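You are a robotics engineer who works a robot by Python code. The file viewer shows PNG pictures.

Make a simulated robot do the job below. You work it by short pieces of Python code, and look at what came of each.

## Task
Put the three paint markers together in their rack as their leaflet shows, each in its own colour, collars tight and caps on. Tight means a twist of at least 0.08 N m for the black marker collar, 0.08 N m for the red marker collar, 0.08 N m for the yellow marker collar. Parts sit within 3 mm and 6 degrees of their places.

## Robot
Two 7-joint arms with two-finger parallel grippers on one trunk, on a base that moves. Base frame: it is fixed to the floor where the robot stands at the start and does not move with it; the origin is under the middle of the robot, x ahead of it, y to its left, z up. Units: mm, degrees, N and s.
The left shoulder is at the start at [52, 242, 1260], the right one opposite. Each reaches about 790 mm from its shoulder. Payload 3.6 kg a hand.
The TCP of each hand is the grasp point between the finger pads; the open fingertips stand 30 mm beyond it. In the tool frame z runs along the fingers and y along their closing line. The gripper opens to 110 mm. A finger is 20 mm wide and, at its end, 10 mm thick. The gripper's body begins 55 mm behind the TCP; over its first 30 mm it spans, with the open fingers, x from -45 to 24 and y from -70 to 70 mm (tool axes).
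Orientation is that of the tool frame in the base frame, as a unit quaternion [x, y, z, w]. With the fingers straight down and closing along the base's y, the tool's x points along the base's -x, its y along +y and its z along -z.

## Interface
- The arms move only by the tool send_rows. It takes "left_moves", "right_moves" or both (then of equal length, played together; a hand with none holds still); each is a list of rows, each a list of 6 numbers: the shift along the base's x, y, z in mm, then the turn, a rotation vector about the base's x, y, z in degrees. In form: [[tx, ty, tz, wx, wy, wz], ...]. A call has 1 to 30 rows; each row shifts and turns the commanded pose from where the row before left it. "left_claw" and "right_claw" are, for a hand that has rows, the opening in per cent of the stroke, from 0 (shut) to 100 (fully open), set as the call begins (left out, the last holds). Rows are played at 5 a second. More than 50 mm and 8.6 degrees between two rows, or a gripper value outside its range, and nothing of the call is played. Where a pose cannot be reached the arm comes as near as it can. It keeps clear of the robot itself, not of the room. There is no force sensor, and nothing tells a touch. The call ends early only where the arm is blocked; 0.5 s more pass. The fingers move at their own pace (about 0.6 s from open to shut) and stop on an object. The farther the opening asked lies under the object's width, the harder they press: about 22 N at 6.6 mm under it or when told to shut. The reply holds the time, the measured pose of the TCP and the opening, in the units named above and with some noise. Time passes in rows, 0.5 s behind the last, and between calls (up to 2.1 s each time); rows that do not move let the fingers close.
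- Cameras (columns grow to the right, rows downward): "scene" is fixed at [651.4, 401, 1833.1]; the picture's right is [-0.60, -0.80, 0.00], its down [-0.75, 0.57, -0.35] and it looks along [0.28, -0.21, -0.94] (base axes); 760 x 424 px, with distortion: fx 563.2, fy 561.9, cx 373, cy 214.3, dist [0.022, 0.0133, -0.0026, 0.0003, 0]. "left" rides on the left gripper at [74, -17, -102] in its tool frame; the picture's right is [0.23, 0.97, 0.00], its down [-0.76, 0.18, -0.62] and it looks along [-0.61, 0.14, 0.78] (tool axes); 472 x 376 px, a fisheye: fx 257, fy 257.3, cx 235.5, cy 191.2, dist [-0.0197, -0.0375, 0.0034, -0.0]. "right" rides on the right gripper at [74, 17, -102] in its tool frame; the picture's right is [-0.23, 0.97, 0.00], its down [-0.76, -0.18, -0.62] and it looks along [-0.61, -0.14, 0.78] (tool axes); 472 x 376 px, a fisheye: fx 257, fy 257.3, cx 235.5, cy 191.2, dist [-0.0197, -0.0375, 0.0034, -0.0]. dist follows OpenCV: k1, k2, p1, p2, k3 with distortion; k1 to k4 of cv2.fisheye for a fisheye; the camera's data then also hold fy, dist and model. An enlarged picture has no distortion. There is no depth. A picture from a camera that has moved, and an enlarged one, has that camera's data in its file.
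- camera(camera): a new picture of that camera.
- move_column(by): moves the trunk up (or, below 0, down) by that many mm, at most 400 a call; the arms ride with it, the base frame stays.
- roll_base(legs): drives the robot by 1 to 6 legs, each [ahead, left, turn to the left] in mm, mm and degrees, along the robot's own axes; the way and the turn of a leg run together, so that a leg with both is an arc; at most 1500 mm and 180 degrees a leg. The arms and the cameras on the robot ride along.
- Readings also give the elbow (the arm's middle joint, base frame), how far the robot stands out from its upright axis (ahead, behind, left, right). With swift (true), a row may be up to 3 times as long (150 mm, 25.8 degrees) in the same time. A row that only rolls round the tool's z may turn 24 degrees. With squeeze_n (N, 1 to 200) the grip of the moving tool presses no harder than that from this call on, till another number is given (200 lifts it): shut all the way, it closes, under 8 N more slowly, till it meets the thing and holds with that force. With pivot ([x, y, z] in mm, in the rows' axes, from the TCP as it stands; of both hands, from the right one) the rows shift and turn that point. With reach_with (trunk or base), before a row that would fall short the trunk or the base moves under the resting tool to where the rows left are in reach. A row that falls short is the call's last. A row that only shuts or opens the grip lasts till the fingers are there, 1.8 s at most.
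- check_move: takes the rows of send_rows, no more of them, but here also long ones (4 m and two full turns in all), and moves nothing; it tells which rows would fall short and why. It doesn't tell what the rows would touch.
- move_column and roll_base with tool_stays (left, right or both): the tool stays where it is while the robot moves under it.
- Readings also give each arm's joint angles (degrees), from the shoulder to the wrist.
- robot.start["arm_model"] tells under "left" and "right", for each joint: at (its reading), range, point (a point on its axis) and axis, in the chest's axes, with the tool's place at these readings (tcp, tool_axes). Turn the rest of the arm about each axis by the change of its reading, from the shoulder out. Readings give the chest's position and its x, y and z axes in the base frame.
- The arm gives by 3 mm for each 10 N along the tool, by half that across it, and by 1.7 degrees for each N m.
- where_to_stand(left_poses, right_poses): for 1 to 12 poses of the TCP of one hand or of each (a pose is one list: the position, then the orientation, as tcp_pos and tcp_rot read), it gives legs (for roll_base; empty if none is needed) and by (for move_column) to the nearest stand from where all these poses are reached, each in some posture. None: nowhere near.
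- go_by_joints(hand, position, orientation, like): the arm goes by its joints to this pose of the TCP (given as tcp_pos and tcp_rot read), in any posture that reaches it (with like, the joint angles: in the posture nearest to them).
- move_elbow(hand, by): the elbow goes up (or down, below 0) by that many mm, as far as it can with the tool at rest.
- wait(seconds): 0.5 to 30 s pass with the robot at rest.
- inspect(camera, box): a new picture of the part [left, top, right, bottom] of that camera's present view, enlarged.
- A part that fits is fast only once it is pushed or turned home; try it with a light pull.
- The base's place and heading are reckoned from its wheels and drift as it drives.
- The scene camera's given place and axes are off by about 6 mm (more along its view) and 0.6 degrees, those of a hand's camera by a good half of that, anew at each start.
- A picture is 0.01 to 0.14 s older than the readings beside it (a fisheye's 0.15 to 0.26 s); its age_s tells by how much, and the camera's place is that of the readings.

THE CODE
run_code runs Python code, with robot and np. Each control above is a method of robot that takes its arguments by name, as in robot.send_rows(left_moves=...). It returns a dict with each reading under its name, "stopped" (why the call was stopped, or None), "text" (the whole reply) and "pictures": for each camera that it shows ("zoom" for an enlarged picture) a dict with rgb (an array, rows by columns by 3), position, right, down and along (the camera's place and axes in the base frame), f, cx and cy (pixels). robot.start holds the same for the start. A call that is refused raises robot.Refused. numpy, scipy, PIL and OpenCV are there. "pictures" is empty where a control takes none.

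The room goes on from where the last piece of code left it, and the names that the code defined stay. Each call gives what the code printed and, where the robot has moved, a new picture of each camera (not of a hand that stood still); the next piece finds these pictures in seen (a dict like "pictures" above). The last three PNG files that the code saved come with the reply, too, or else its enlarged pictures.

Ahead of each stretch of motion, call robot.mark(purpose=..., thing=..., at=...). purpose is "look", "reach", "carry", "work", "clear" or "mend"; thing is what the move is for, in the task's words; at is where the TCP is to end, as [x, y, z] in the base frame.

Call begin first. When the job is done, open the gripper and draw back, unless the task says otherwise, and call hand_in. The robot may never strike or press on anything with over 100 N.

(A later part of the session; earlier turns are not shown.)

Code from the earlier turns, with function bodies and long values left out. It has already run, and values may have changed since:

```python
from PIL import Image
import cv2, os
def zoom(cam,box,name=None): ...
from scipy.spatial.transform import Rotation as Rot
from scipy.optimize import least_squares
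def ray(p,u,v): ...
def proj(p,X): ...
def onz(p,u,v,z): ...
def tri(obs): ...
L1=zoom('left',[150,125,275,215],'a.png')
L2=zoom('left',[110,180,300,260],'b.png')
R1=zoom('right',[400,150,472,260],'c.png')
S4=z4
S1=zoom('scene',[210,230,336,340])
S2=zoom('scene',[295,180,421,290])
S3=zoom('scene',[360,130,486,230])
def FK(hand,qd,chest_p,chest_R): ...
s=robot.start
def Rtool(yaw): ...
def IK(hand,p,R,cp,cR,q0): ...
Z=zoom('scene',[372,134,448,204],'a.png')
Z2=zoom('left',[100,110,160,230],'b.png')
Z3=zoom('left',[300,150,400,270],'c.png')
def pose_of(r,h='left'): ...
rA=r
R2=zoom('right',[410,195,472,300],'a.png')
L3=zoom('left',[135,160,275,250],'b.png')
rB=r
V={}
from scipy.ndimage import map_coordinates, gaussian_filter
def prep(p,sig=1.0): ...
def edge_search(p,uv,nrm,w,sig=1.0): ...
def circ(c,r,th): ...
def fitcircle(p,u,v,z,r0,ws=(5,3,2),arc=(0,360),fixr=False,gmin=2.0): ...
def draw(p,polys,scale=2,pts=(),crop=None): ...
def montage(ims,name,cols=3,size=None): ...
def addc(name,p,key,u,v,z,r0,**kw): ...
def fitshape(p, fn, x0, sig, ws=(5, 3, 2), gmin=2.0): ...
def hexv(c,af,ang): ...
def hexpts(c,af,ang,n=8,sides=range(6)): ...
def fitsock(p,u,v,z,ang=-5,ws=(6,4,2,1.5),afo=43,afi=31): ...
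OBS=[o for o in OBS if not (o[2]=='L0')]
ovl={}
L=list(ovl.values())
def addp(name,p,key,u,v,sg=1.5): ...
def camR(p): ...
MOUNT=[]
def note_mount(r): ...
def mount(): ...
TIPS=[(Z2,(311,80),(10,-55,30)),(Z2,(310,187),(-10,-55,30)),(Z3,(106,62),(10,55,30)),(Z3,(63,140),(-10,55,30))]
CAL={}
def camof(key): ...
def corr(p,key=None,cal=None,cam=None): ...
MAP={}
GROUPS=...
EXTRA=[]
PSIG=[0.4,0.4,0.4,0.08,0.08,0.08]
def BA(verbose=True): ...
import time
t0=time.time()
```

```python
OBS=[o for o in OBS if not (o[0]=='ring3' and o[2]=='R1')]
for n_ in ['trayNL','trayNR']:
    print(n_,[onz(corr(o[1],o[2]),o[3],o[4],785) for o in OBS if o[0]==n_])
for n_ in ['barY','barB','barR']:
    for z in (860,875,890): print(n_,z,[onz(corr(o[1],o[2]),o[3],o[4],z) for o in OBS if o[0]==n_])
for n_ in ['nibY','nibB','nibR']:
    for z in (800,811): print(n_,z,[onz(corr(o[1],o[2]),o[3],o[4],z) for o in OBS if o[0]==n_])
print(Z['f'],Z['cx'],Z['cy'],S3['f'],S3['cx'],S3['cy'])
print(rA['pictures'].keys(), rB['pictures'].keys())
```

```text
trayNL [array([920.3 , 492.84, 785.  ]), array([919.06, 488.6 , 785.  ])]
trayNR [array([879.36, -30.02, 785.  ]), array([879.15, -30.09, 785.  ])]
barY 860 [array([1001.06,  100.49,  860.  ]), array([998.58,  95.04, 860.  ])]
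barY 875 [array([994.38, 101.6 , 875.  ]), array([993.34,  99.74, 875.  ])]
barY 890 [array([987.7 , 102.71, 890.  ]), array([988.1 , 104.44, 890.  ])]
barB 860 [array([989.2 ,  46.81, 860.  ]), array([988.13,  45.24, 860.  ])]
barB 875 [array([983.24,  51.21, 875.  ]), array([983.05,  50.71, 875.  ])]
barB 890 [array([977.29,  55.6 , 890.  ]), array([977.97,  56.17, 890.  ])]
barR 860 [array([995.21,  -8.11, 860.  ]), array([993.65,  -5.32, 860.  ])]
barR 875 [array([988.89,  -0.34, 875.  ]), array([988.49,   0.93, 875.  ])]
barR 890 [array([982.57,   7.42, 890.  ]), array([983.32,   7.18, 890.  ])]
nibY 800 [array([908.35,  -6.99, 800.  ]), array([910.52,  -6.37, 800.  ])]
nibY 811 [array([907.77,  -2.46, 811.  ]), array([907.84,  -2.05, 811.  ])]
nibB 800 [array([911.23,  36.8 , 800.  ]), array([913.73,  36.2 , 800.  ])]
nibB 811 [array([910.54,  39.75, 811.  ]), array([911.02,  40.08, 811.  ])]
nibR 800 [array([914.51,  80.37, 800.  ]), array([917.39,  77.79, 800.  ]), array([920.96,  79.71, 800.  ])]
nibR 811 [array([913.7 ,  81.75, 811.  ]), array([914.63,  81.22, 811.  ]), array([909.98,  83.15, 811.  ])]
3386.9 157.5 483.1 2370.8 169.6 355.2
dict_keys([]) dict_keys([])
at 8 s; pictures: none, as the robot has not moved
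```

```python
OBS=[o for o in OBS if o[0]!='trayNL']; MAP.pop('trayNL',None)
def note_mount(r,p): 
    P,R=pose_of(r); MOUNT.append((R.T@(p['position']-P),R.T@camR(p)))
note_mount(rA,L3); note_mount(rB,V['B_nib']); print([m[0] for m in MOUNT])
def rv(a):
    a=np.radians(a); th=np.linalg.norm(a)
    K=np.array([[0,-a[2],a[1]],[a[2],0,-a[0]],[-a[1],a[0],0]])
    return np.eye(3)+K+0.5*K@K if th<1e-4 else np.eye(3)+np.sin(th)/th*K+(1-np.cos(th))/th**2*K@K
def corrPR(pos,R,key,cal,cam):
    if key in cal and key!='S':
        c=cal[key]; pos=pos+c[:3]; R=rv(c[3:])@R
    c=cal[cam]; pos=pos+R@c[:3]; R=R@rv(c[3:])
    if key in('L0','L1','R0','R1'):
        c=cal['drift']; Rz=rv(np.array([0,0,c[2]])); piv=np.array([367,14,0.]); pos=piv+Rz@(pos-piv)+[c[0],c[1],0]; R=Rz@R
    return pos,R
def BA(show=None,its=8):
    names=sorted({o[0] for o in OBS}); keys=sorted({o[2] for o in OBS}-{'S'})
    blocks={'S':[6,6,8,.6,.6,.6],'Lm':[3,3,4,.35,.35,.35],'Rm':[3,3,4,.35,.35,.35],'drift':[6,6,.6]}
    for k in keys: blocks[k]=PSIG if k not in('L0','L1','R0','R1') else [1,1,1,.15,.15,.15]
    x0=[];idx={}
    for k,sg in blocks.items(): idx[k]=slice(len(x0),len(x0)+len(sg)); x0+=list(CAL.get(k,np.zeros(len(sg))))
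    npar=len(x0); sgs=np.concatenate([np.array(v,float) for v in blocks.values()])
    for n_ in names:
        idx[n_]=slice(len(x0),len(x0)+3); x0+=list(MAP[n_])
    mp,mR=mount(); allk=['S']+keys
    nom={}
    for o in OBS: nom.setdefault(o[2],(np.array(o[1]['position'],float),camR(o[1])))
    ki=np.array([allk.index(o[2]) for o in OBS]); ni=np.array([names.index(o[0]) for o in OBS])
    xy=np.array([[(o[3]-o[1]['cx'])/o[1]['f'],(o[4]-o[1]['cy'])/o[1]['f']] for o in OBS])
    w=np.array([o[1]['f']/o[5] for o in OBS])/np.sqrt(1+(xy**2).sum(1))
    tX=np.array([t[2] for t in TIPS],float); txy=np.array([[(t[1][0]-t[0]['cx'])/t[0]['f'],(t[1][1]-t[0]['cy'])/t[0]['f']] for t in TIPS]); tw=np.array([t[0]['f']/3. for t in TIPS])
    gi=[[names.index(n_) for n_ in g if n_ in names] for g in GROUPS]
    def f(x):
        cal={k:x[idx[k]] for k in blocks}; X=x[npar:].reshape(-1,3)
        cs=[corrPR(*nom[k],k,cal,camof(k)) for k in allk]; Ps=np.array([c[0] for c in cs]); Rs=np.array([c[1] for c in cs])
        c=np.einsum('ni,nij->nj',X[ni]-Ps[ki],Rs[ki])
        res=[((c[:,:2]/c[:,2:]-xy)*w[:,None]).ravel(),x[:npar]/sgs]
        pos,R=corrPR(mp,mR,None,cal,'Lm'); c=(tX-pos)@R; res.append(((c[:,:2]/c[:,2:]-txy)*tw[:,None]).ravel())
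        for g in gi:
            if len(g)>1: res.append((X[g,2]-X[g,2].mean())/0.1)
        for ex in EXTRA: res.append(np.atleast_1d(ex(dict(zip(names,X)),cal)))
        return np.concatenate(res)
    x=np.array(x0); no=2*len(OBS)
    for it in range(its):
        r0=f(x); J=np.stack([(f(x+1e-4*e)-r0)/1e-4 for e in np.eye(len(x))],1)
        ww=np.ones(len(r0)); ww[:no]=1/np.sqrt(1+(r0[:no]/2)**2)
        H=J.T@(J*ww[:,None]); dx=-np.linalg.solve(H+1e-6*np.eye(len(x)),J.T@(ww*r0)); x+=dx
        if np.abs(dx).max()<0.01: break
    sd=np.sqrt(np.diag(np.linalg.inv(H+1e-6*np.eye(len(x)))))
    for k in blocks: CAL[k]=x[idx[k]].copy()
    for n_ in names: MAP[n_]=x[idx[n_]].copy()
    rr=f(x)[:no].reshape(-1,2); print('rms %.2f its %d'%(np.sqrt((rr**2).mean()),it))
    for o,e in zip(OBS,rr):
        if np.linalg.norm(e)>2.5: print('  big',o[0],o[2],e)
    for k in blocks:
        if show is None or k in show: print(k,CAL[k],sd[idx[k]] if k in('Lm',) else '')
    for n_ in names:
        if show is None or any(n_.startswith(s_) for s_ in show): print(n_,MAP[n_],sd[idx[n_]])
t0=time.time(); BA(); print(time.time()-t0)
```

```text
[array([  73.66,  -17.26, -102.35]), array([  73.16,  -17.07, -100.15]), array([  72.39,  -16.64, -101.58])]
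rms 0.45 its 4
S [-3.24 -9.61  6.63  0.01  0.31  0.31] 
Lm [-1.06 -1.73 -0.33  0.28  0.22 -0.01] [0.55 0.48 0.7  0.15 0.17 0.15]
Rm [-1.57  0.02  0.73 -0.01  0.12 -0.02] 
drift [-2.32  1.91 -0.53] 
B [-0.03  0.01  0.11  0.03  0.01  0.03] 
L0 [-0.48  0.11 -0.17 -0.1   0.02 -0.02] 
L1 [ 0.43  0.12 -0.47  0.06  0.   -0.04] 
R0 [-0.22  0.19  0.05  0.02  0.02  0.07] 
R1 [ 0.21 -0.37 -0.08 -0.   -0.03 -0.05] 
ball1 [943.37 456.91 793.81] [1.54 2.12 2.12]
ball2 [940.16 415.14 793.81] [1.42 1.88 2.12]
ball3 [936.69 373.29 793.81] [1.32 1.65 2.12]
barB [977.4   54.13 888.1 ] [1.01 0.76 1.86]
barR [982.66   5.06 888.1 ] [1.08 1.02 1.86]
barY [987.97 102.08 888.09] [1.04 0.6  1.86]
capB [985.02 270.39 825.87] [1.12 1.11 1.86]
capR [985.8  165.3  825.87] [1.02 0.73 1.86]
capY [987.96 217.76 825.87] [1.07 0.88 1.86]
colB [982.35 341.99 832.52] [1.24 1.42 1.87]
colR [991.94 434.58 832.53] [1.47 1.91 1.87]
colY [1004.    388.3   832.52] [1.4  1.67 1.87]
nibB [909.44  38.95 811.36] [0.93 1.04 2.41]
nibR [912.61  80.91 811.36] [0.93 0.87 2.41]
nibY [906.33  -3.26 811.36] [0.97 1.25 2.41]
ring1 [923.32 205.89 798.28] [0.91 0.87 2.01]
ring2 [919.94 164.01 798.28] [0.87 0.75 2.01]
ring3 [933.8  135.82 798.27] [0.89 0.71 2.01]
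sc_bf [824.47 336.42 789.96] [1.23 1.52 2.03]
sc_bn [764.48 341.23 789.96] [1.36 1.58 2.03]
sc_yf [808.17 134.9  789.96] [1.05 0.98 2.03]
sc_yn [748.3  139.96 789.96] [1.17 1.08 2.03]
sockB [800.04 307.38 811.22] [1.14 1.33 1.9 ]
sockR [794.45 237.55 811.23] [1.03 1.09 1.9 ]
sockY [788.84 167.72 811.24] [0.98 0.94 1.9 ]
trayNR [877.65 -30.91 785.79] [1.05 2.04 4.1 ]
valve1 [932.86 330.74 811.11] [1.2  1.45 1.97]
valve2 [929.59 289.11 811.11] [1.11 1.25 1.97]
valve3 [926.55 247.45 811.1 ] [1.03 1.08 1.97]
1.073357105255127
at 8 s; pictures: none, as the robot has not moved
```

```python
for i in range(3):
    w_=robot.wait(seconds=0.5); p=robot.camera(camera='left')['pictures']['left']; note_mount(w_,p)
    print(w_['left_tcp_pos'],w_['left_tcp_rot'],w_['left_finger_gap'],w_['left_joint angles'],p['position'],np.round(p['right'],4).tolist(),MOUNT[-1][0])
np.set_printoptions(precision=4); print(mount()); np.set_printoptions(precision=2)
# barrel model: hex corners on the tray
for n_,p,key,uvs in [('barY',V['B_barY'],'B',[(203,103),(279,88),(329,150)]),('barB',V['B_barB'],'B',[(247,148),(309,120),(369,165),(366,237)]),('barR',V['B_barR'],'B',[(317,146),(379,168),(400,231)]),
                     ('barY',Z,'S',[(224,371),(270,380),(301,346)]),('barB',Z,'S',[(342,284),(368,320),(413,319)]),('barR',Z,'S',[(449,204),(483,231),(526,217)])]:
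    c=corr(p,key)
    for z in (786,788):
        X=np.array([onz(c,u,v,z) for u,v in uvs])-MAP[n_]
        print(n_,key,z,np.hypot(X[:,0],X[:,1]),np.degrees(np.arctan2(X[:,1],X[:,0]))%60)
```

```text
[966.1, 123.3, 1005.8] [0.092, 0.996, -0.001, 0.0] 110.1 [110.5, 41.6, -91.0, 88.0, 135.8, -117.1, 87.9] [ 891.6  119.8 1108. ] [-0.0433, 0.9991, 0.002] [  72.58  -17.29 -102.18]
[967.5, 124.0, 1006.1] [0.092, 0.996, -0.001, 0.0] 110.1 [110.5, 41.6, -91.0, 88.0, 135.8, -117.0, 87.9] [ 891.5  119.8 1108. ] [-0.0434, 0.9991, 0.002] [  73.93  -18.25 -101.88]
[967.5, 124.0, 1006.1] [0.092, 0.996, -0.001, 0.0] 110.1 [110.5, 41.6, -91.0, 88.0, 135.8, -117.0, 87.9] [ 891.5  119.8 1108. ] [-0.0433, 0.9991, 0.002] [  73.93  -18.25 -101.88]
(array([  73.2754,  -17.4622, -101.6679]), array([[ 0.226 , -0.7629, -0.6057],
       [ 0.9741,  0.1755,  0.1425],
       [-0.0024, -0.6223,  0.7828]]))
barY B 786 [14.73 14.35 15.23] [47.39 41.33 37.15]
barY B 788 [14.98 14.87 15.32] [45.41 41.69 39.35]
barB B 786 [15.78 14.1  14.21 15.44] [ 1.   57.62 52.14 47.44]
barB B 788 [15.6  14.57 14.7  15.29] [58.54 56.12 53.49 49.96]
barR B 786 [14.55 13.94 14.38] [17.41 12.31  5.36]
barR B 788 [14.81 14.76 14.72] [14.12 12.1   8.55]
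barY S 786 [13.6  14.21 16.32] [38.23 46.52 49.94]
barY S 788 [14.23 14.93 16.28] [40.39 44.97 46.98]
barB S 786 [14.06 13.33 15.11] [48.21 57.76  1.5 ]
barB S 788 [14.15 14.17 15.68] [51.81 58.68 59.04]
barR S 786 [13.25 13.54 15.51] [ 7.3  15.63 20.42]
barR S 788 [13.71 14.48 15.82] [10.88 15.2  17.09]
at 9 s; pictures: scene
```

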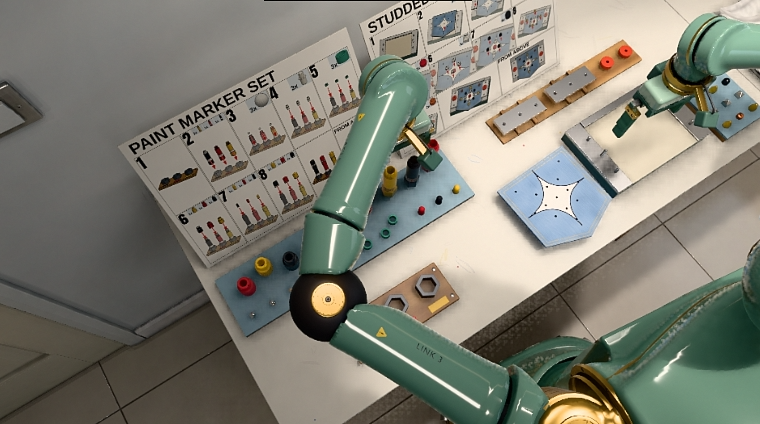

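```python
MP=np.array([73.6,-17.2,-101.9]); MR=mount()[1]
def mount(): return MP,MR
BA(show=['Lm','bar','sock'])
def toolpose(p):
    R=camR(p)@MR.T; return np.array(p['position'])-R@MP, R
def intool(p):
    return corr(dict(p,position=MP,right=MR[:,0],down=MR[:,1],along=MR[:,2]),None,CAL,'Lm')
for Z_,uvs in [(Z3,[(106,62),(150,72),(168,97),(187,130),(193,152),(238,172),(268,215),(315,290),(382,392)]),(Z2,[(311,80),(250,73),(215,105),(185,147),(136,148),(95,192),(0,290)])]:
    c=intool(Z_)
    for uv in uvs:
        o,dd=ray(c,*uv); print(o+dd*(10-o[0])/dd[0],end=' ')
    print()
V['C_barY']=zoom('left',[180,75,250,145]); V['C_barB']=zoom('left',[135,65,205,135]); V['C_barR']=zoom('left',[95,70,165,140])
def silh(p,c,r,z0,z1,n=10):
    o=np.array(p['position']); dxy=o[:2]-np.array(c[:2]); D=np.linalg.norm(dxy); a=np.arctan2(dxy[1],dxy[0]); b=np.arccos(min(r/D,1))
    X=[]
    for s_ in (1,-1):
        X.append(np.stack([np.full(n,c[0]+r*np.cos(a+s_*b)),np.full(n,c[1]+r*np.sin(a+s_*b)),np.linspace(z0,z1,n)],1))
    return np.vstack(X),np.tile([0,0,1.],(2*n,1))
def arc(p,c,r,half,n=24,far=False):
    o=np.array(p['position']); a=np.arctan2(o[1]-c[1],o[0]-c[0])+(np.pi if far else 0); th=a+np.radians(np.linspace(-half,half,n))
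    return circ(c,r,th),np.stack([-np.sin(th),np.cos(th),0*th],1)
def cat(*parts): return np.vstack([a[0] for a in parts]),np.vstack([a[1] for a in parts])
def nearsides(p,c,ang,lim=75):
    o=np.array(p['position']); a=np.degrees(np.arctan2(o[1]-c[1],o[0]-c[0]))
    return [i for i in range(6) if abs((ang+30+60*i-a+180)%360-180)<lim]
HEX={'barY':42,'barB':54.5,'barR':12}
ims=[]
for n_ in HEX:
    p=corr(V['C_'+n_],None); zt=MAP[n_][2]; sides=nearsides(p,MAP[n_],HEX[n_])
    def fn(x):
        c=x[:2]
        return cat(arc(p,[*c,zt],x[2],110,40,far=True),arc(p,[*c,zt],x[3],180,40),arc(p,[*c,zt-x[5]],x[4],100,30),silh(p,c,x[4],zt-x[5]-5,zt-60),
                   hexpts([*c,zt-x[6]],x[7],x[8],sides=sides),hexpts([*c,zt-x[9]],x[7],x[8],sides=sides))
    x,res,nn=fitshape(p,fn,[*MAP[n_][:2],9.8,8.2,13,11,99,26.5,HEX[n_],79],[3,3,1,1,1,3,3,1,3,3],ws=(6,4,3,2))
    print(n_,x,res,nn); ims.append(draw(p,[],1.3,pts=[]))
    for q_ in proj(p,fn(x)[0]): cv2.circle(ims[-1],tuple(np.round((q_+.5)*1.3-.5).astype(int).tolist()),1,(255,0,255),-1)
montage(ims,'a.png')
```

```text
rms 0.45 its 1
Lm [-1.18 -1.64  0.41  0.29  0.22 -0.03] [0.55 0.48 0.7  0.15 0.17 0.15]
barB [977.96  54.03 887.52] [1.01 0.76 1.86]
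barR [983.24   4.96 887.52] [1.08 1.02 1.86]
barY [988.52 102.   887.51] [1.04 0.6  1.86]
sockB [800.47 307.29 810.61] [1.14 1.33 1.9 ]
sockR [794.91 237.44 810.61] [1.03 1.09 1.9 ]
sockY [789.32 167.59 810.62] [0.98 0.94 1.9 ]
[10.   54.48 28.56] [10.   63.22 28.27] [10.   63.72 20.18] [10.   63.32 10.18] [10.   61.71  3.7 ] [10.   68.24  0.4 ] [10.   68.49 -9.7 ] [ 10.    67.93 -24.86] [ 10.    67.79 -41.21] 
[ 10.   -54.9   29.61] [ 10.   -63.36  27.67] [ 10.   -64.18  15.78] [ 10.   -63.41   3.26] [ 10.   -68.38   0.77] [ 10.   -68.24 -10.31] [ 10.   -68.28 -29.78] 
barY [988.1  101.82   9.33   8.74  12.82   8.39 101.02  26.67  43.07  76.4 ] 0.2764097042130104 67
barB [976.82  53.35   9.2    8.5   12.88  14.98  99.32  26.14  55.07  74.59] 0.29607821103374626 78
barR [983.14   5.17  10.05   7.73  12.77   9.84 100.59  26.46  11.87  76.24] 0.28567083847652697 54
at 9 s; pictures: a.png
```

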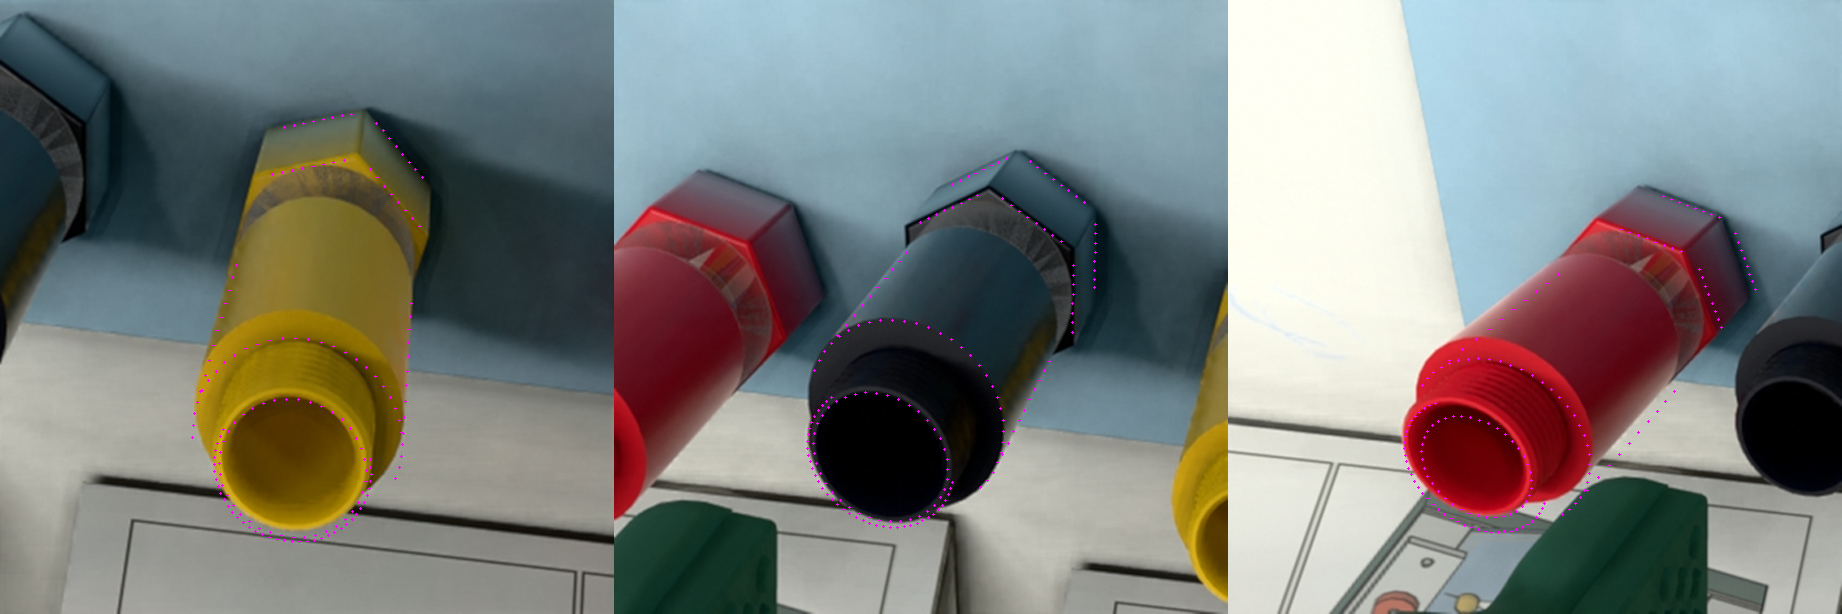

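```python
def gradimg(p):
    if '_gr' not in p:
        im=prep(p,1.2); p['_gr']=(np.gradient(im,axis=1),np.gradient(im,axis=0))
    return p['_gr']
def coarse(p,X,Tn,rng=12):
    uv=proj(p,X); tg=proj(p,X+1e-2*Tn)-uv; nr=np.stack([tg[:,1],-tg[:,0]],1); nr/=np.linalg.norm(nr,axis=1)[:,None]
    gx,gy=gradimg(p); H,W=gx.shape[:2]; sh=np.stack(np.meshgrid(np.arange(-rng,rng+1),np.arange(-rng,rng+1)),-1).reshape(-1,2)
    q=np.round(uv[None]+sh[:,None]).astype(int); ins=(q[...,0]>=0)&(q[...,0]<W)&(q[...,1]>=0)&(q[...,1]<H)
    qx=np.clip(q[...,0],0,W-1); qy=np.clip(q[...,1],0,H-1)
    g=np.linalg.norm(gx[qy,qx]*nr[None,:,0:1]+gy[qy,qx]*nr[None,:,1:2],axis=-1)*ins
    sc_=np.sqrt(np.minimum(g,15)).mean(1)*(1-0.1*(np.linalg.norm(sh,axis=1)/rng)**2)
    return sh[np.argmax(sc_)]
def sphere(p,c,r,n=40):
    o=np.array(p['position']); a=np.array(c)-o; D=np.linalg.norm(a); a/=D; e1=np.cross(a,[0,1.,0]); e1/=np.linalg.norm(e1); e2=np.cross(a,e1)
    th=np.linspace(0,2*np.pi,n,endpoint=False)[:,None]; rr=r*np.sqrt(1-(r/D)**2)
    return np.array(c)-a*r*r/D+rr*(np.cos(th)*e1+np.sin(th)*e2), -np.sin(th)*e1+np.cos(th)*e2
DIM=dict(bar=[8.4,9.6,12.85,14.5],ring=[9.25,6.3],col=[6.3,11.2],cap=[14.6],ball=[6.0],sock=[39.7,27.4,-4.6],valve=[9.25,5.8,11],nib=[5.5])
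def kind(n_): return next(k for k in DIM if n_.startswith(k))
def model(p,k,c,D):
    c=np.array(c,float); dn=lambda h:c-[0,0,h]
    if k=='bar': return cat(arc(p,c,D[0],176,48),arc(p,c,D[1],80,24,far=True),arc(p,dn(D[3]),D[2],95,30),silh(p,c,D[2],c[2]-D[3]-3,c[2]-45,8))
    if k=='ring': return cat(arc(p,c,D[0],176,48),arc(p,c,D[1],176,40))
    if k=='col': return cat(arc(p,c,D[0],176,40),arc(p,c,D[1],176,48))
    if k=='cap': return cat(arc(p,dn(0.5),D[0],80,40,far=True),silh(p,c,D[0]+.3,c[2]-4,c[2]-28,12))
    if k=='ball': return sphere(p,c,D[0])
    if k=='sock': return cat(hexpts(c,D[0],D[2]),hexpts(c,D[1],D[2]))
    if k=='valve': return cat(arc(p,dn(D[2]),D[0],110,40),arc(p,dn(0.7),D[1],80,24,far=True))
    if k=='nib': return cat(sphere(p,dn(D[0]*.9),D[0]*.95,30),silh(p,c,D[0],c[2]-6,c[2]-18,8))
def snap(X,half=22,cam='left',minpx=36):
    p0=robot.camera(camera=cam)['pictures'][cam]; c=corr(p0,None,cam={'left':'Lm','right':'Rm','scene':'S'}[cam])
    uv=proj(c,X)[0]; hw=max(minpx,half/np.linalg.norm(np.array(X)-c['position'])*p0['f']); H,W=p0['rgb'].shape[:2]
    box=[int(np.clip(uv[0]-hw,0,W-8)),int(np.clip(uv[1]-hw,0,H-8)),int(np.clip(uv[0]+hw,8,W)),int(np.clip(uv[1]+hw,8,H))]
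    return robot.inspect(camera=cam,box=box)['pictures']['zoom']
def dots(p,X,scale=1,crop=None,col=(255,0,255),im=None):
    if im is None: im=draw(p,[],scale)
    for q_ in proj(p,X):
        if np.all(np.abs(q_)<5000): cv2.circle(im,tuple(np.round(((q_+.5)*scale-.5)*16).astype(int).tolist()),14,col,-1,cv2.LINE_AA,4)
    return im
def cropat(im,uv,h=150):
    P_=cv2.copyMakeBorder(im,h,h,h,h,cv2.BORDER_CONSTANT); u,v=np.clip(np.round(uv).astype(int),0,[im.shape[1],im.shape[0]]); return P_[v:v+2*h,u:u+2*h].copy()
def measure(n_,z,c0=None,free=0.3,rng=12,cam='Lm',k=None,D=None,mask=None):
    k=k or kind(n_); D=np.array(DIM[k] if D is None else D,float); c0=np.array(MAP[n_] if c0 is None else c0,float); p=corr(z,None,cam=cam)
    def mdl(c,D):
        X,Tn=model(p,k,c,D)
        return (X,Tn) if mask is None else (X[mk],Tn[mk])
    if mask is not None: mk=mask(model(p,k,c0,D)[0])
    sh=coarse(p,*mdl(c0,D),rng) if rng else np.zeros(2); c1=onz(p,*(proj(p,c0)[0]+sh),c0[2])
    fn=lambda x: mdl([x[0],x[1],c0[2]],x[2:])
    x,res,nn=fitshape(p,fn,np.r_[c1[:2],D],np.r_[5,5,np.full(len(D),free)],ws=(3,2,1.5))
    C=np.array([x[0],x[1],c0[2]]); uv=proj(p,C)[0]
    return dict(C=C,uv=uv,D=x[2:],res=res,n=nn,N=len(fn(x)[0]),im=cropat(dots(p,fn(x)[0]),uv),d=C-c0)
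def observe(key,names,add=True,png='a.png',**kw):
    ims=[];out={}
    for n_ in names:
        z=snap(MAP[n_]); m=measure(n_,z,**kw); m['z']=z; ims.append(m['im']); out[n_]=m
        print(n_,'d',m['d'][:2],'D',m['D'],'res %.2f n %d/%d'%(m['res'],m['n'],m['N']))
        if add: OBS.append([n_,{a:b for a,b in z.items() if a!='rgb'},key,*m['uv'],0.8])
    if png: montage(ims,png,cols=min(6,len(ims)))
    return out
oldB=[o for o in OBS if o[2]=='B']; OBS=[o for o in OBS if o[2]!='B']
mC=observe('C',['barY','barB','barR','ring1','ring2','ring3','capR','capY','capB','colB','colY','colR','ball1','ball2','ball3','valve1','valve2','valve3'],free=1.0)
```

```text
barY d [-1.07 -0.48] D [ 8.32  9.28 13.01 15.38] res 0.19 n 61/118
barB d [-1.62 -0.6 ] D [ 8.24  9.24 12.98 14.13] res 0.12 n 66/118
barR d [-1.6  -0.81] D [ 8.23  9.07 12.9  14.6 ] res 0.12 n 66/118
ring1 d [-1.45  0.16] D [9.17 6.5 ] res 0.11 n 69/88
ring2 d [-1.6  -0.01] D [9.14 6.49] res 0.09 n 63/88
ring3 d [-1.53 -0.12] D [9.24 6.5 ] res 0.07 n 67/88
capR d [-0.75  0.24] D [14.33] res 0.13 n 47/64
capY d [-0.83  0.52] D [14.25] res 0.10 n 49/64
capB d [-1.17  0.63] D [13.92] res 0.13 n 41/64
colB d [-1.29  0.1 ] D [ 6.23 10.86] res 0.15 n 56/88
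colY d [-0.82  0.41] D [ 6.18 10.95] res 0.08 n 59/88
colR d [-0.94  0.6 ] D [ 6.11 10.83] res 0.17 n 63/88
ball1 d [-0.23 -2.98] D [5.69] res 0.17 n 27/40
ball2 d [-1.05 -3.15] D [4.99] res 0.29 n 24/40
ball3 d [-0.22 -2.44] D [5.55] res 0.27 n 16/40
valve1 d [-0.67  1.37] D [ 9.22  5.87 12.24] res 0.11 n 42/64
valve2 d [-0.82  1.  ] D [ 9.24  5.93 11.04] res 0.09 n 45/64
valve3 d [-1.32  0.47] D [ 9.22  6.   11.07] res 0.12 n 40/64
at 9 s; pictures: a.png
```

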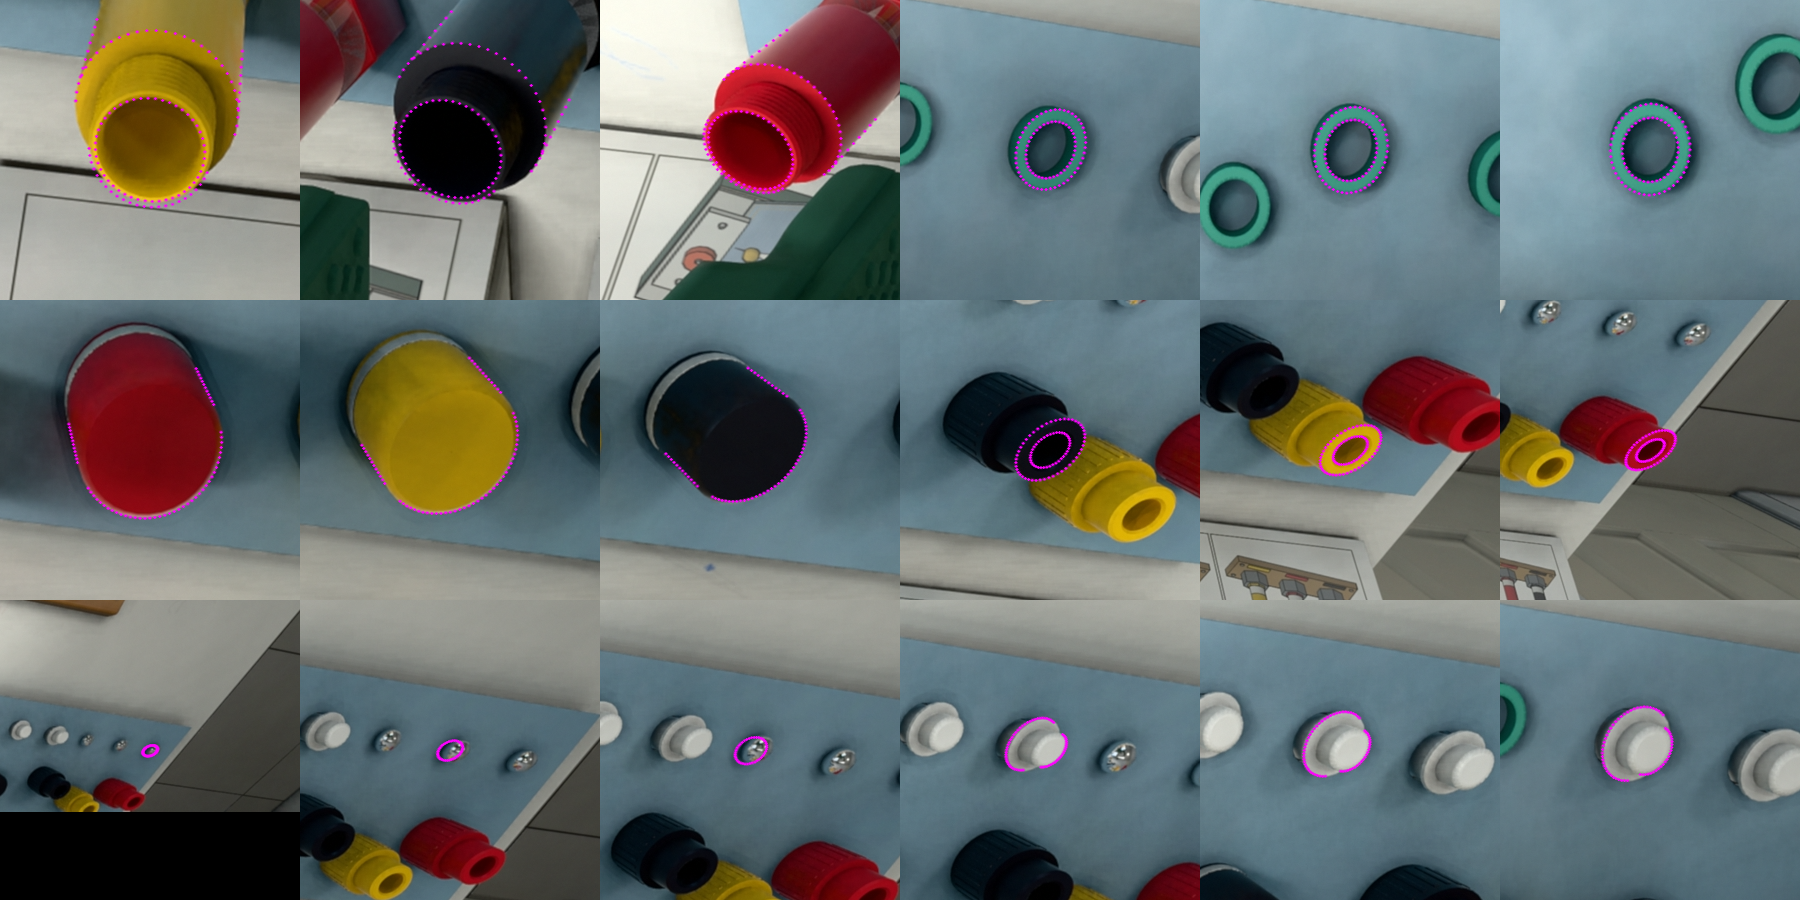

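```python
def edge_search(p,uv,nrm,w,sig=1.0):
    im=prep(p,sig); t=np.arange(-w-1,w+1.01,0.5)
    pts_=uv[:,None,:]+nrm[:,None,:]*t[None,:,None]
    prof=np.stack([map_coordinates(im[...,c],[pts_[...,1],pts_[...,0]],order=1,mode='nearest') for c in range(3)],-1)
    g=np.linalg.norm(prof[:,2:]-prof[:,:-2],axis=-1); tt=t[1:-1]
    lm=np.zeros_like(g,bool); lm[:,1:-1]=(g[:,1:-1]>=g[:,:-2])&(g[:,1:-1]>=g[:,2:])
    gw=g*np.exp(-0.5*(tt/(1.2*w))**2)*lm
    i=np.clip(np.argmax(gw,1),1,len(tt)-2); ar=np.arange(len(uv))
    a,b,c=g[ar,i-1],g[ar,i],g[ar,i+1]; den=a-2*b+c
    off=np.clip(np.where(den<-1e-6,0.5*(a-c)/np.minimum(den,-1e-6),0),-1,1)
    H,W=im.shape[:2]
    ok=lm[ar,i]&(uv[:,0]>2)&(uv[:,0]<W-3)&(uv[:,1]>2)&(uv[:,1]<H-3)
    return uv+nrm*(tt[i]+off*0.5)[:,None], b*ok
OBS=[o for o in OBS if o[2]!='C']
DIM.update(bar=[7.9,9.1,13.0,15.0],ring=[9.2,6.5],col=[6.2,10.9],cap=[14.2],valve=[9.2,5.9,11])
mC=observe('C',['barY','barB','barR','ring1','ring2','ring3','capR','capY','capB','colB','colY','valve1','valve2','valve3'],free=1.0,png=None)
ims=[]
for n_ in ['barY','barB','barR']:
    m=mC[n_]; p=corr(m['z'],None); ims.append(cropat(dots(p,model(p,'bar',m['C'],m['D'])[0],2),m['uv']*2-[0,40],250))
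montage(ims,'a.png')
zr=zoom('left',[190,0,420,6]); 
for n_ in ['sockY','sockR','sockB']:
    m=measure(n_,zr,free=1.0); print(n_,m['d'],m['D'],m['res'],m['n']); OBS.append([n_,zr,'C',*m['uv'],0.6])
OBS+= [o for o in oldB if o[0][:3] in('nib','bal','rin','soc','tra','sc_','col')]
LOOSE={'L0','L1','R0','R1','B'}
import inspect as _i
PS={'B':[1.5,1.5,1.5,.3,.3,.3]}
```

```text
barY d [-1.39 -0.43] D [ 8.1   8.74 12.96 14.67] res 0.31 n 109/118
barB d [-1.63 -0.61] D [ 8.23  8.96 12.95 14.21] res 0.25 n 105/118
barR d [-1.45 -0.98] D [ 8.35  8.51 12.9  15.02] res 0.28 n 114/118
ring1 d [-1.46  0.14] D [9.15 6.49] res 0.16 n 88/88
ring2 d [-1.6  -0.02] D [9.16 6.49] res 0.14 n 88/88
ring3 d [-1.54 -0.13] D [9.22 6.5 ] res 0.10 n 88/88
capR d [-0.73  0.26] D [14.32] res 0.21 n 64/64
capY d [-0.83  0.51] D [14.26] res 0.15 n 64/64
capB d [-1.14  0.49] D [14.03] res 0.37 n 64/64
colB d [-1.32  0.06] D [ 6.29 10.85] res 0.18 n 82/88
colY d [-0.85  0.41] D [ 6.18 10.93] res 0.16 n 86/88
valve1 d [-0.65  1.39] D [ 9.27  5.86 12.24] res 0.18 n 62/64
valve2 d [-0.84  1.02] D [ 9.25  5.91 11.16] res 0.14 n 62/64
valve3 d [-1.3   0.52] D [ 9.23  5.96 11.26] res 0.21 n 62/64
sockY [-2.   -0.15  0.  ] [39.82 27.43 -4.74] 0.10380510233445212 96
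sockR [-1.83 -0.15  0.  ] [39.76 27.35 -4.63] 0.1614046587954024 96
sockB [-1.71 -0.04  0.  ] [39.95 27.2  -4.66] 0.1725325254065822 96
at 9 s; pictures: a.png
```

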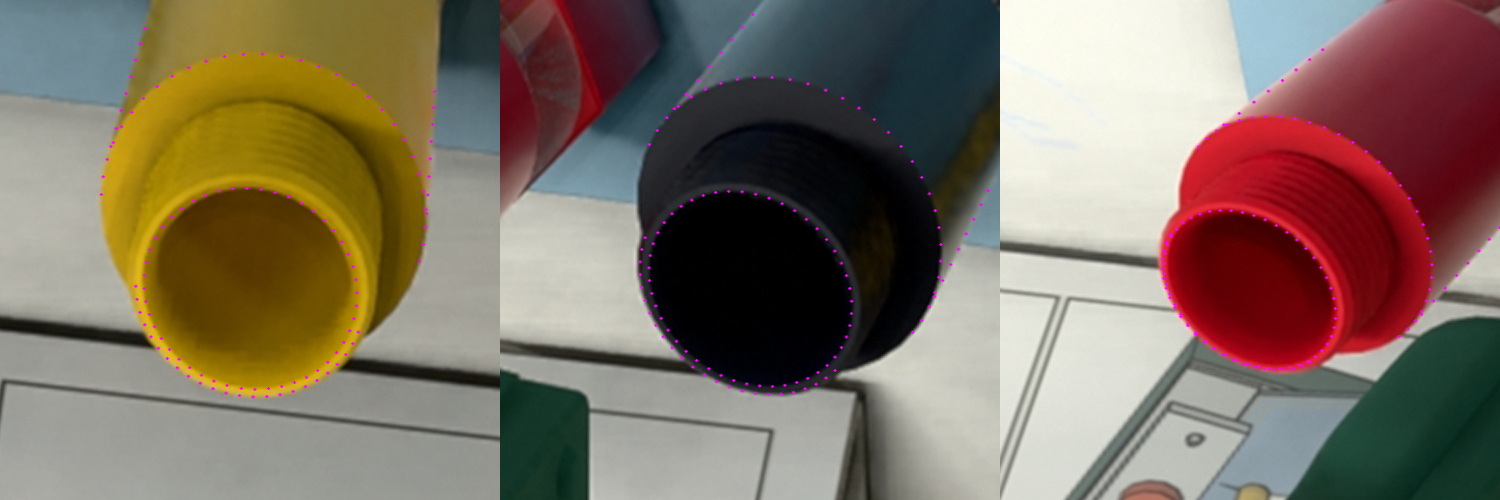

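```python
PS={'B':[1.5,1.5,1.5,.3,.3,.3],'L0':[1,1,1,.15,.15,.15],'L1':[1.5,1.5,1.5,.3,.3,.3],'R0':[1,1,1,.15,.15,.15],'R1':[1.5,1.5,1.5,.3,.3,.3]}
PSIG=[0.2,0.2,0.2,0.04,0.04,0.04]
def BA(show=None,its=8):
    names=sorted({o[0] for o in OBS}); keys=sorted({o[2] for o in OBS}-{'S'})
    blocks={'S':[6,6,8,.6,.6,.6],'Lm':[3,3,4,.35,.35,.35],'Rm':[3,3,4,.35,.35,.35],'drift':[6,6,.6]}
    for k in keys: blocks[k]=PS.get(k,PSIG)
    x0=[];idx={}
    for k,sg in blocks.items(): idx[k]=slice(len(x0),len(x0)+len(sg)); x0+=list(CAL.get(k,np.zeros(len(sg))))
    npar=len(x0); sgs=np.concatenate([np.array(v,float) for v in blocks.values()])
    for n_ in names:
        idx[n_]=slice(len(x0),len(x0)+3); x0+=list(MAP[n_])
    mp,mR=mount(); allk=['S']+keys
    nom={}
    for o in OBS: nom.setdefault(o[2],(np.array(o[1]['position'],float),camR(o[1])))
    ki=np.array([allk.index(o[2]) for o in OBS]); ni=np.array([names.index(o[0]) for o in OBS])
    xy=np.array([[(o[3]-o[1]['cx'])/o[1]['f'],(o[4]-o[1]['cy'])/o[1]['f']] for o in OBS])
    w=np.array([o[1]['f']/o[5] for o in OBS])/np.sqrt(1+(xy**2).sum(1))
    tX=np.array([t[2] for t in TIPS],float); txy=np.array([[(t[1][0]-t[0]['cx'])/t[0]['f'],(t[1][1]-t[0]['cy'])/t[0]['f']] for t in TIPS]); tw=np.array([t[0]['f']/(t[3] if len(t)>3 else 3.) for t in TIPS])
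    gi=[[names.index(n_) for n_ in g if n_ in names] for g in GROUPS]
    def f(x):
        cal={k:x[idx[k]] for k in blocks}; X=x[npar:].reshape(-1,3)
        cs=[corrPR(*nom[k],k,cal,camof(k)) for k in allk]; Ps=np.array([c[0] for c in cs]); Rs=np.array([c[1] for c in cs])
        c=np.einsum('ni,nij->nj',X[ni]-Ps[ki],Rs[ki])
        res=[((c[:,:2]/c[:,2:]-xy)*w[:,None]).ravel(),x[:npar]/sgs]
        pos,R=corrPR(mp,mR,None,cal,'Lm'); c=(tX-pos)@R; res.append(((c[:,:2]/c[:,2:]-txy)*tw[:,None]).ravel())
        for g in gi:
            if len(g)>1: res.append((X[g,2]-X[g,2].mean())/0.1)
        for ex in EXTRA: res.append(np.atleast_1d(ex(dict(zip(names,X)),cal)))
        return np.concatenate(res)
    x=np.array(x0); no=2*len(OBS)
    for it in range(its):
        r0=f(x); J=np.stack([(f(x+1e-4*e)-r0)/1e-4 for e in np.eye(len(x))],1)
        ww=np.ones(len(r0)); ww[:no]=1/np.sqrt(1+(r0[:no]/2)**2)
        H=J.T@(J*ww[:,None]); dx=-np.linalg.solve(H+1e-6*np.eye(len(x)),J.T@(ww*r0)); x+=dx
        if np.abs(dx).max()<0.01: break
    sd=np.sqrt(np.diag(np.linalg.inv(H+1e-6*np.eye(len(x)))))
    for k in blocks: CAL[k]=x[idx[k]].copy()
    for n_ in names: MAP[n_]=x[idx[n_]].copy()
    rr=f(x)[:no].reshape(-1,2); print('rms %.2f its %d'%(np.sqrt((rr**2).mean()),it))
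    for o,e in zip(OBS,rr):
        if np.linalg.norm(e)>2.5: print('  big',o[0],o[2],e)
    for k in blocks:
        if show is None or k in show: print(k,CAL[k],sd[idx[k]] if k in('Lm',) else '')
    for n_ in names:
        if show is None or any(n_.startswith(s_) for s_ in show): print(n_,MAP[n_],sd[idx[n_]])
BA(show=['Lm','B','C','bar','sock','sc_','ring1','tray'])
def fithex(z,n_,c,ang,H=100,h=23,af=26.4,ws=(5,3,2),fixc=True):
    p=corr(z,None); sides=nearsides(p,c,ang)
    def fn(x): return cat(hexpts([x[4],x[5],c[2]-x[0]],x[1],x[2],sides=sides),hexpts([x[4],x[5],c[2]-x[3]],x[1],x[2],sides=sides))
    x,res,nn=fitshape(p,fn,[H,af,ang,H-h,c[0],c[1]],[3,.7,4,3,.1,.1],ws=ws)
    print(n_,x,res,nn); return x,cropat(dots(p,fn(x)[0],2),proj(p,[c[0],c[1],c[2]-85])[0]*2,230)
ims=[]
for n_ in HEX:
    z=snap(MAP[n_]-[0,0,80]); x,im=fithex(z,n_,MAP[n_],HEX[n_]); ims.append(im)
montage(ims,'a.png')
```

```text
rms 0.38 its 3
Lm [-1.01 -1.7   0.42  0.26  0.16 -0.05] [0.56 0.49 0.7  0.15 0.17 0.16]
B [-0.19 -0.74  0.64  0.15  0.28  0.01] 
C [0.   0.02 0.   0.   0.   0.01] 
barB [975.93  53.73 888.82] [0.93 0.65 1.87]
barR [981.25   4.65 888.83] [1.01 0.94 1.87]
barY [986.56 101.66 888.82] [0.97 0.44 1.86]
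ring1 [922.31 205.4  798.91] [0.79 0.77 2.02]
sc_bf [823.57 335.97 790.48] [1.12 1.5  2.08]
sc_bn [763.64 340.73 790.48] [1.27 1.55 2.08]
sc_yf [807.22 134.63 790.49] [0.94 0.89 2.08]
sc_yn [747.36 139.75 790.49] [1.08 0.99 2.08]
sockB [799.21 306.89 811.62] [1.02 1.29 1.94]
sockR [793.56 237.15 811.62] [0.91 1.02 1.94]
sockY [787.89 167.41 811.64] [0.86 0.84 1.94]
trayNR [876.59 -30.96 786.36] [0.94 1.97 4.05]
barY [ 97.33  26.18  42.91  75.42 986.57 101.69] 0.36350651112756127 32
barB [101.81  25.52  55.17  76.11 975.87  53.28] 0.17757504083057182 47
barR [100.55  26.2   11.69  73.79 981.42   4.7 ] 0.3723339126346116 32
at 9 s; pictures: a.png
```

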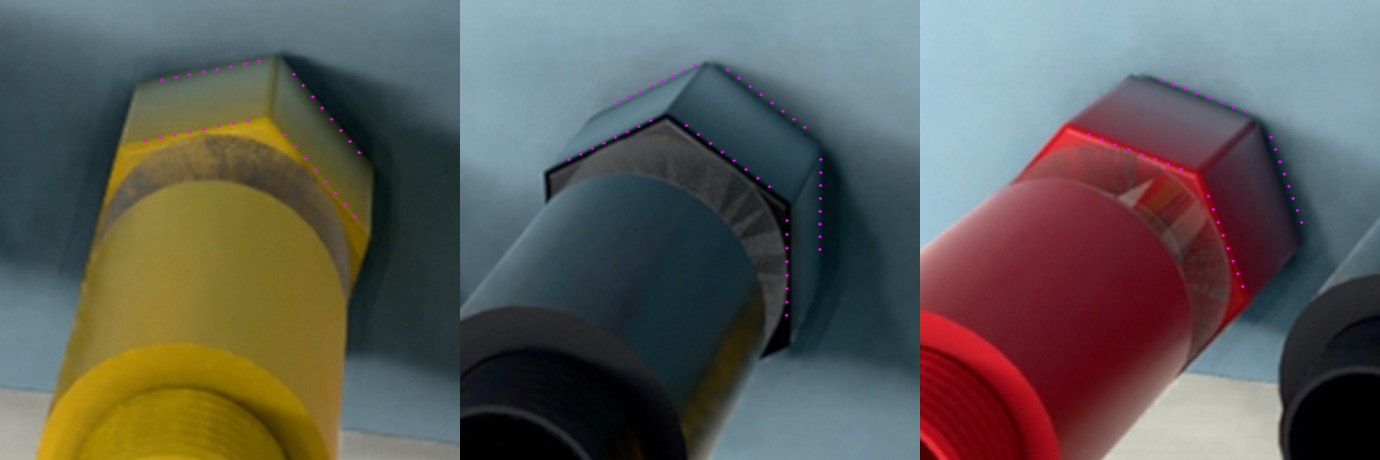

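```python
def now():
    p=robot.camera(camera='left')['pictures']['left']; P,R=toolpose(p); return P,R,p
def yawtilt(R):
    D=R@np.diag([-1,1,-1.]); yaw=np.degrees(np.arctan2(D[1,0],D[0,0]))
    return yaw, np.degrees(Rot.from_matrix(R@Rtool(yaw).T).as_rotvec())[:2]
P,R,_=now(); CMD=dict(p=P.copy(),yaw=yawtilt(R)[0]); print(P,yawtilt(R))
def path(W,rad=35):
    W=[np.array(w,float) for w in W]; out=[W[0]]
    for i in range(1,len(W)-1):
        a,b,c=W[i-1],W[i],W[i+1]; la=np.linalg.norm((b-a)[:3]); lc=np.linalg.norm((c-b)[:3]); rr=rad[i-1] if isinstance(rad,(list,tuple)) else rad
        ra=min(rr,la*(0.999 if i==1 else 0.5)); rc=min(rr,lc*(0.999 if i==len(W)-2 else 0.5))
        A=b+(a-b)*ra/max(la,1e-6); C=b+(c-b)*rc/max(lc,1e-6)
        out+=list(np.linspace(out[-1],A,30)[1:]); t=np.linspace(0,1,20)[1:,None]; out+=list((1-t)**2*A+2*t*(1-t)*b+t*t*C)
    out+=list(np.linspace(out[-1],W[-1],60)[1:]); return np.array(out)
def rows_for(W,v=200,acc=350,rad=35,v0=None,v1=None,wmax=38):
    Q=path([[*CMD['p'],CMD['yaw']]]+W,rad); ds=np.maximum(np.linalg.norm(np.diff(Q[:,:3],axis=0),axis=1),np.abs(np.diff(Q[:,3]))*v/wmax)+1e-9; s_=np.r_[0,np.cumsum(ds)]
    ss=np.linspace(0,s_[-1],600); sm=(ss[1:]+ss[:-1])/2
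    vv=np.minimum(v,np.minimum(np.sqrt(2*acc*sm),np.sqrt(2*acc*(s_[-1]-sm))))
    if v0: vv=np.minimum(vv,np.sqrt(v0[1]**2+2*acc*np.maximum(sm-v0[0],0)))
    if v1: vv=np.minimum(vv,np.sqrt(v1[1]**2+2*acc*np.maximum(s_[-1]-v1[0]-sm,0)))
    tt=np.r_[0,np.cumsum(np.diff(ss)/vv)]; n=max(1,int(np.ceil(tt[-1]/0.2)))
    sk=np.interp(np.linspace(0,tt[-1],n+1),tt,ss); Pk=np.stack([np.interp(sk,s_,Q[:,j]) for j in range(4)],1); d_=np.diff(Pk,axis=0)
    return [[*map(float,a[:3]),0.,0.,float(a[3])] for a in d_]
LAST={}
def send(rows,gap=None,sq=None,quiet=False):
    for i in range(0,len(rows),30):
        kw=dict(left_moves=rows[i:i+30])
        if gap is not None: kw['left_claw']=float(np.clip(gap/1.1,0,100))
        if sq is not None: kw['squeeze_n']=sq
        r=robot.send_rows(**kw); a=np.array(rows[i:i+30]); CMD['p']=CMD['p']+a[:,:3].sum(0); CMD['yaw']+=a[:,5].sum(); LAST['r']=r
        if r['stopped']: print('STOPPED',r['stopped'],r['text']); raise RuntimeError('stopped')
    if not quiet: status()
    return r
def status():
    r=LAST['r']; P,R,_=now(); y,t=yawtilt(R)
    print('t %.1f'%r['time'],'P',P,'P-cmd',P-CMD['p'],'yaw %.2f (%.2f)'%(y,(y-CMD['yaw']+180)%360-180),'tilt',t,'gap',r['left_finger_gap'],'j7',r['left_joint angles'][6],'read-P',np.array(r['left_tcp_pos'])-P)
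    return P,R
def go(W,gap=None,sq=None,quiet=False,**kw): return send(rows_for(W,**kw),gap,sq,quiet)
def grip(gap,sq=None,n=1): return send([[0.]*6]*n,gap,sq)
b=MAP['barY']
robot.mark(purpose='reach',thing='yellow marker barrel',at=[b[0],b[1],b[2]-15])
r=go([[b[0],b[1],b[2]+45,-10.5]],gap=37)
print(r['text'])
```

```text
[ 967.01  123.14 1006.1 ] (np.float64(-10.585076889805094), array([-0.03,  0.  ]))
t 11.4 P [986.14 101.68 934.37] P-cmd [-0.41  0.02  0.54] yaw -10.49 (0.01) tilt [-0.24 -0.14] gap 37.0 j7 82.2 read-P [ 0.86  1.42 -0.07]
time: 11.4
left_tcp_pos: [987.0, 103.1, 934.3]
left_tcp_rot: [0.093, 0.996, -0.001, 0.002]
left_finger_gap: 37.0
left_joint angles: [101.1, 37.1, -90.0, 82.3, 124.6, -108.7, 82.2]
left_elbow: [808.7, 333.0, 1129.7]
right_tcp_pos: [770.9, -325.1, 942.0]
right_tcp_rot: [0.109, 0.994, 0.0, 0.0]
right_finger_gap: 109.8
right_joint angles: [102.4, 54.2, -90.4, 114.7, 125.9, -109.7, 95.8]
right_elbow: [555.3, -519.0, 1129.7]
left joints allow a turn about the tool's z of: [280.0, -120.0]
trunk travel left (down, up): [-246.0, 517.0]
robot x, y, heading: [367.1, 14.1, -12.6]
stands out: [635.0, 296.0, 473.0, 542.0]
chest position: [439.3, -3.1, 1131.8]
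chest axes: [[0.956, -0.2135, -0.2011], [0.2179, 0.976, 0.0001], [0.1962, -0.0439, 0.9796]]
at 11 s; pictures: scene, left
```

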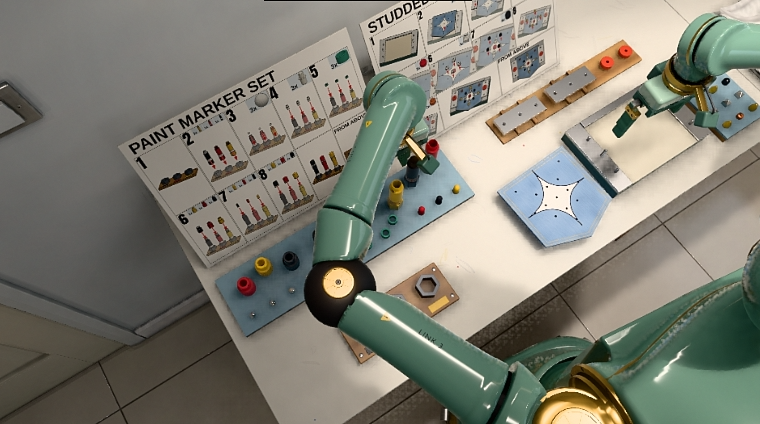

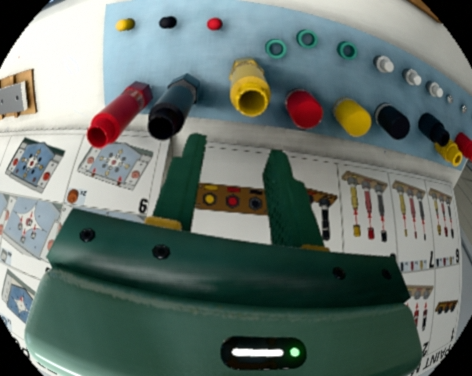

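```python
P,R,p=now(); c=corr(p,None)
names=['barY','barB','barR','ring1','ring2','ring3','capR','capY','capB','nibR','nibB','nibY']
print({n_:np.round(proj(c,MAP[n_])[0]).tolist() for n_ in names})
im=draw(p,[],2,pts=[proj(c,MAP[n_])[0] for n_ in names]); Image.fromarray(im).save('a.png')
zs=zoom('scene',[360,130,486,240]); cs=corr(zs,'S')
Image.fromarray(draw(zs,[],1,pts=[proj(cs,MAP[n_])[0] for n_ in names])).save('b.png')
zz=zoom('left',[170,40,310,180],'c.png')
```

```text
{'barY': [236.0, 144.0], 'barB': [162.0, 128.0], 'barR': [97.0, 137.0], 'ring1': [349.0, 51.0], 'ring2': [308.0, 39.0], 'ring3': [277.0, 49.0], 'capR': [308.0, 115.0], 'capY': [359.0, 124.0], 'capB': [401.0, 129.0], 'nibR': [215.0, 24.0], 'nibB': [165.0, 22.0], 'nibY': [121.0, 25.0]}
at 11 s; pictures: a.png, b.png, c.png
```

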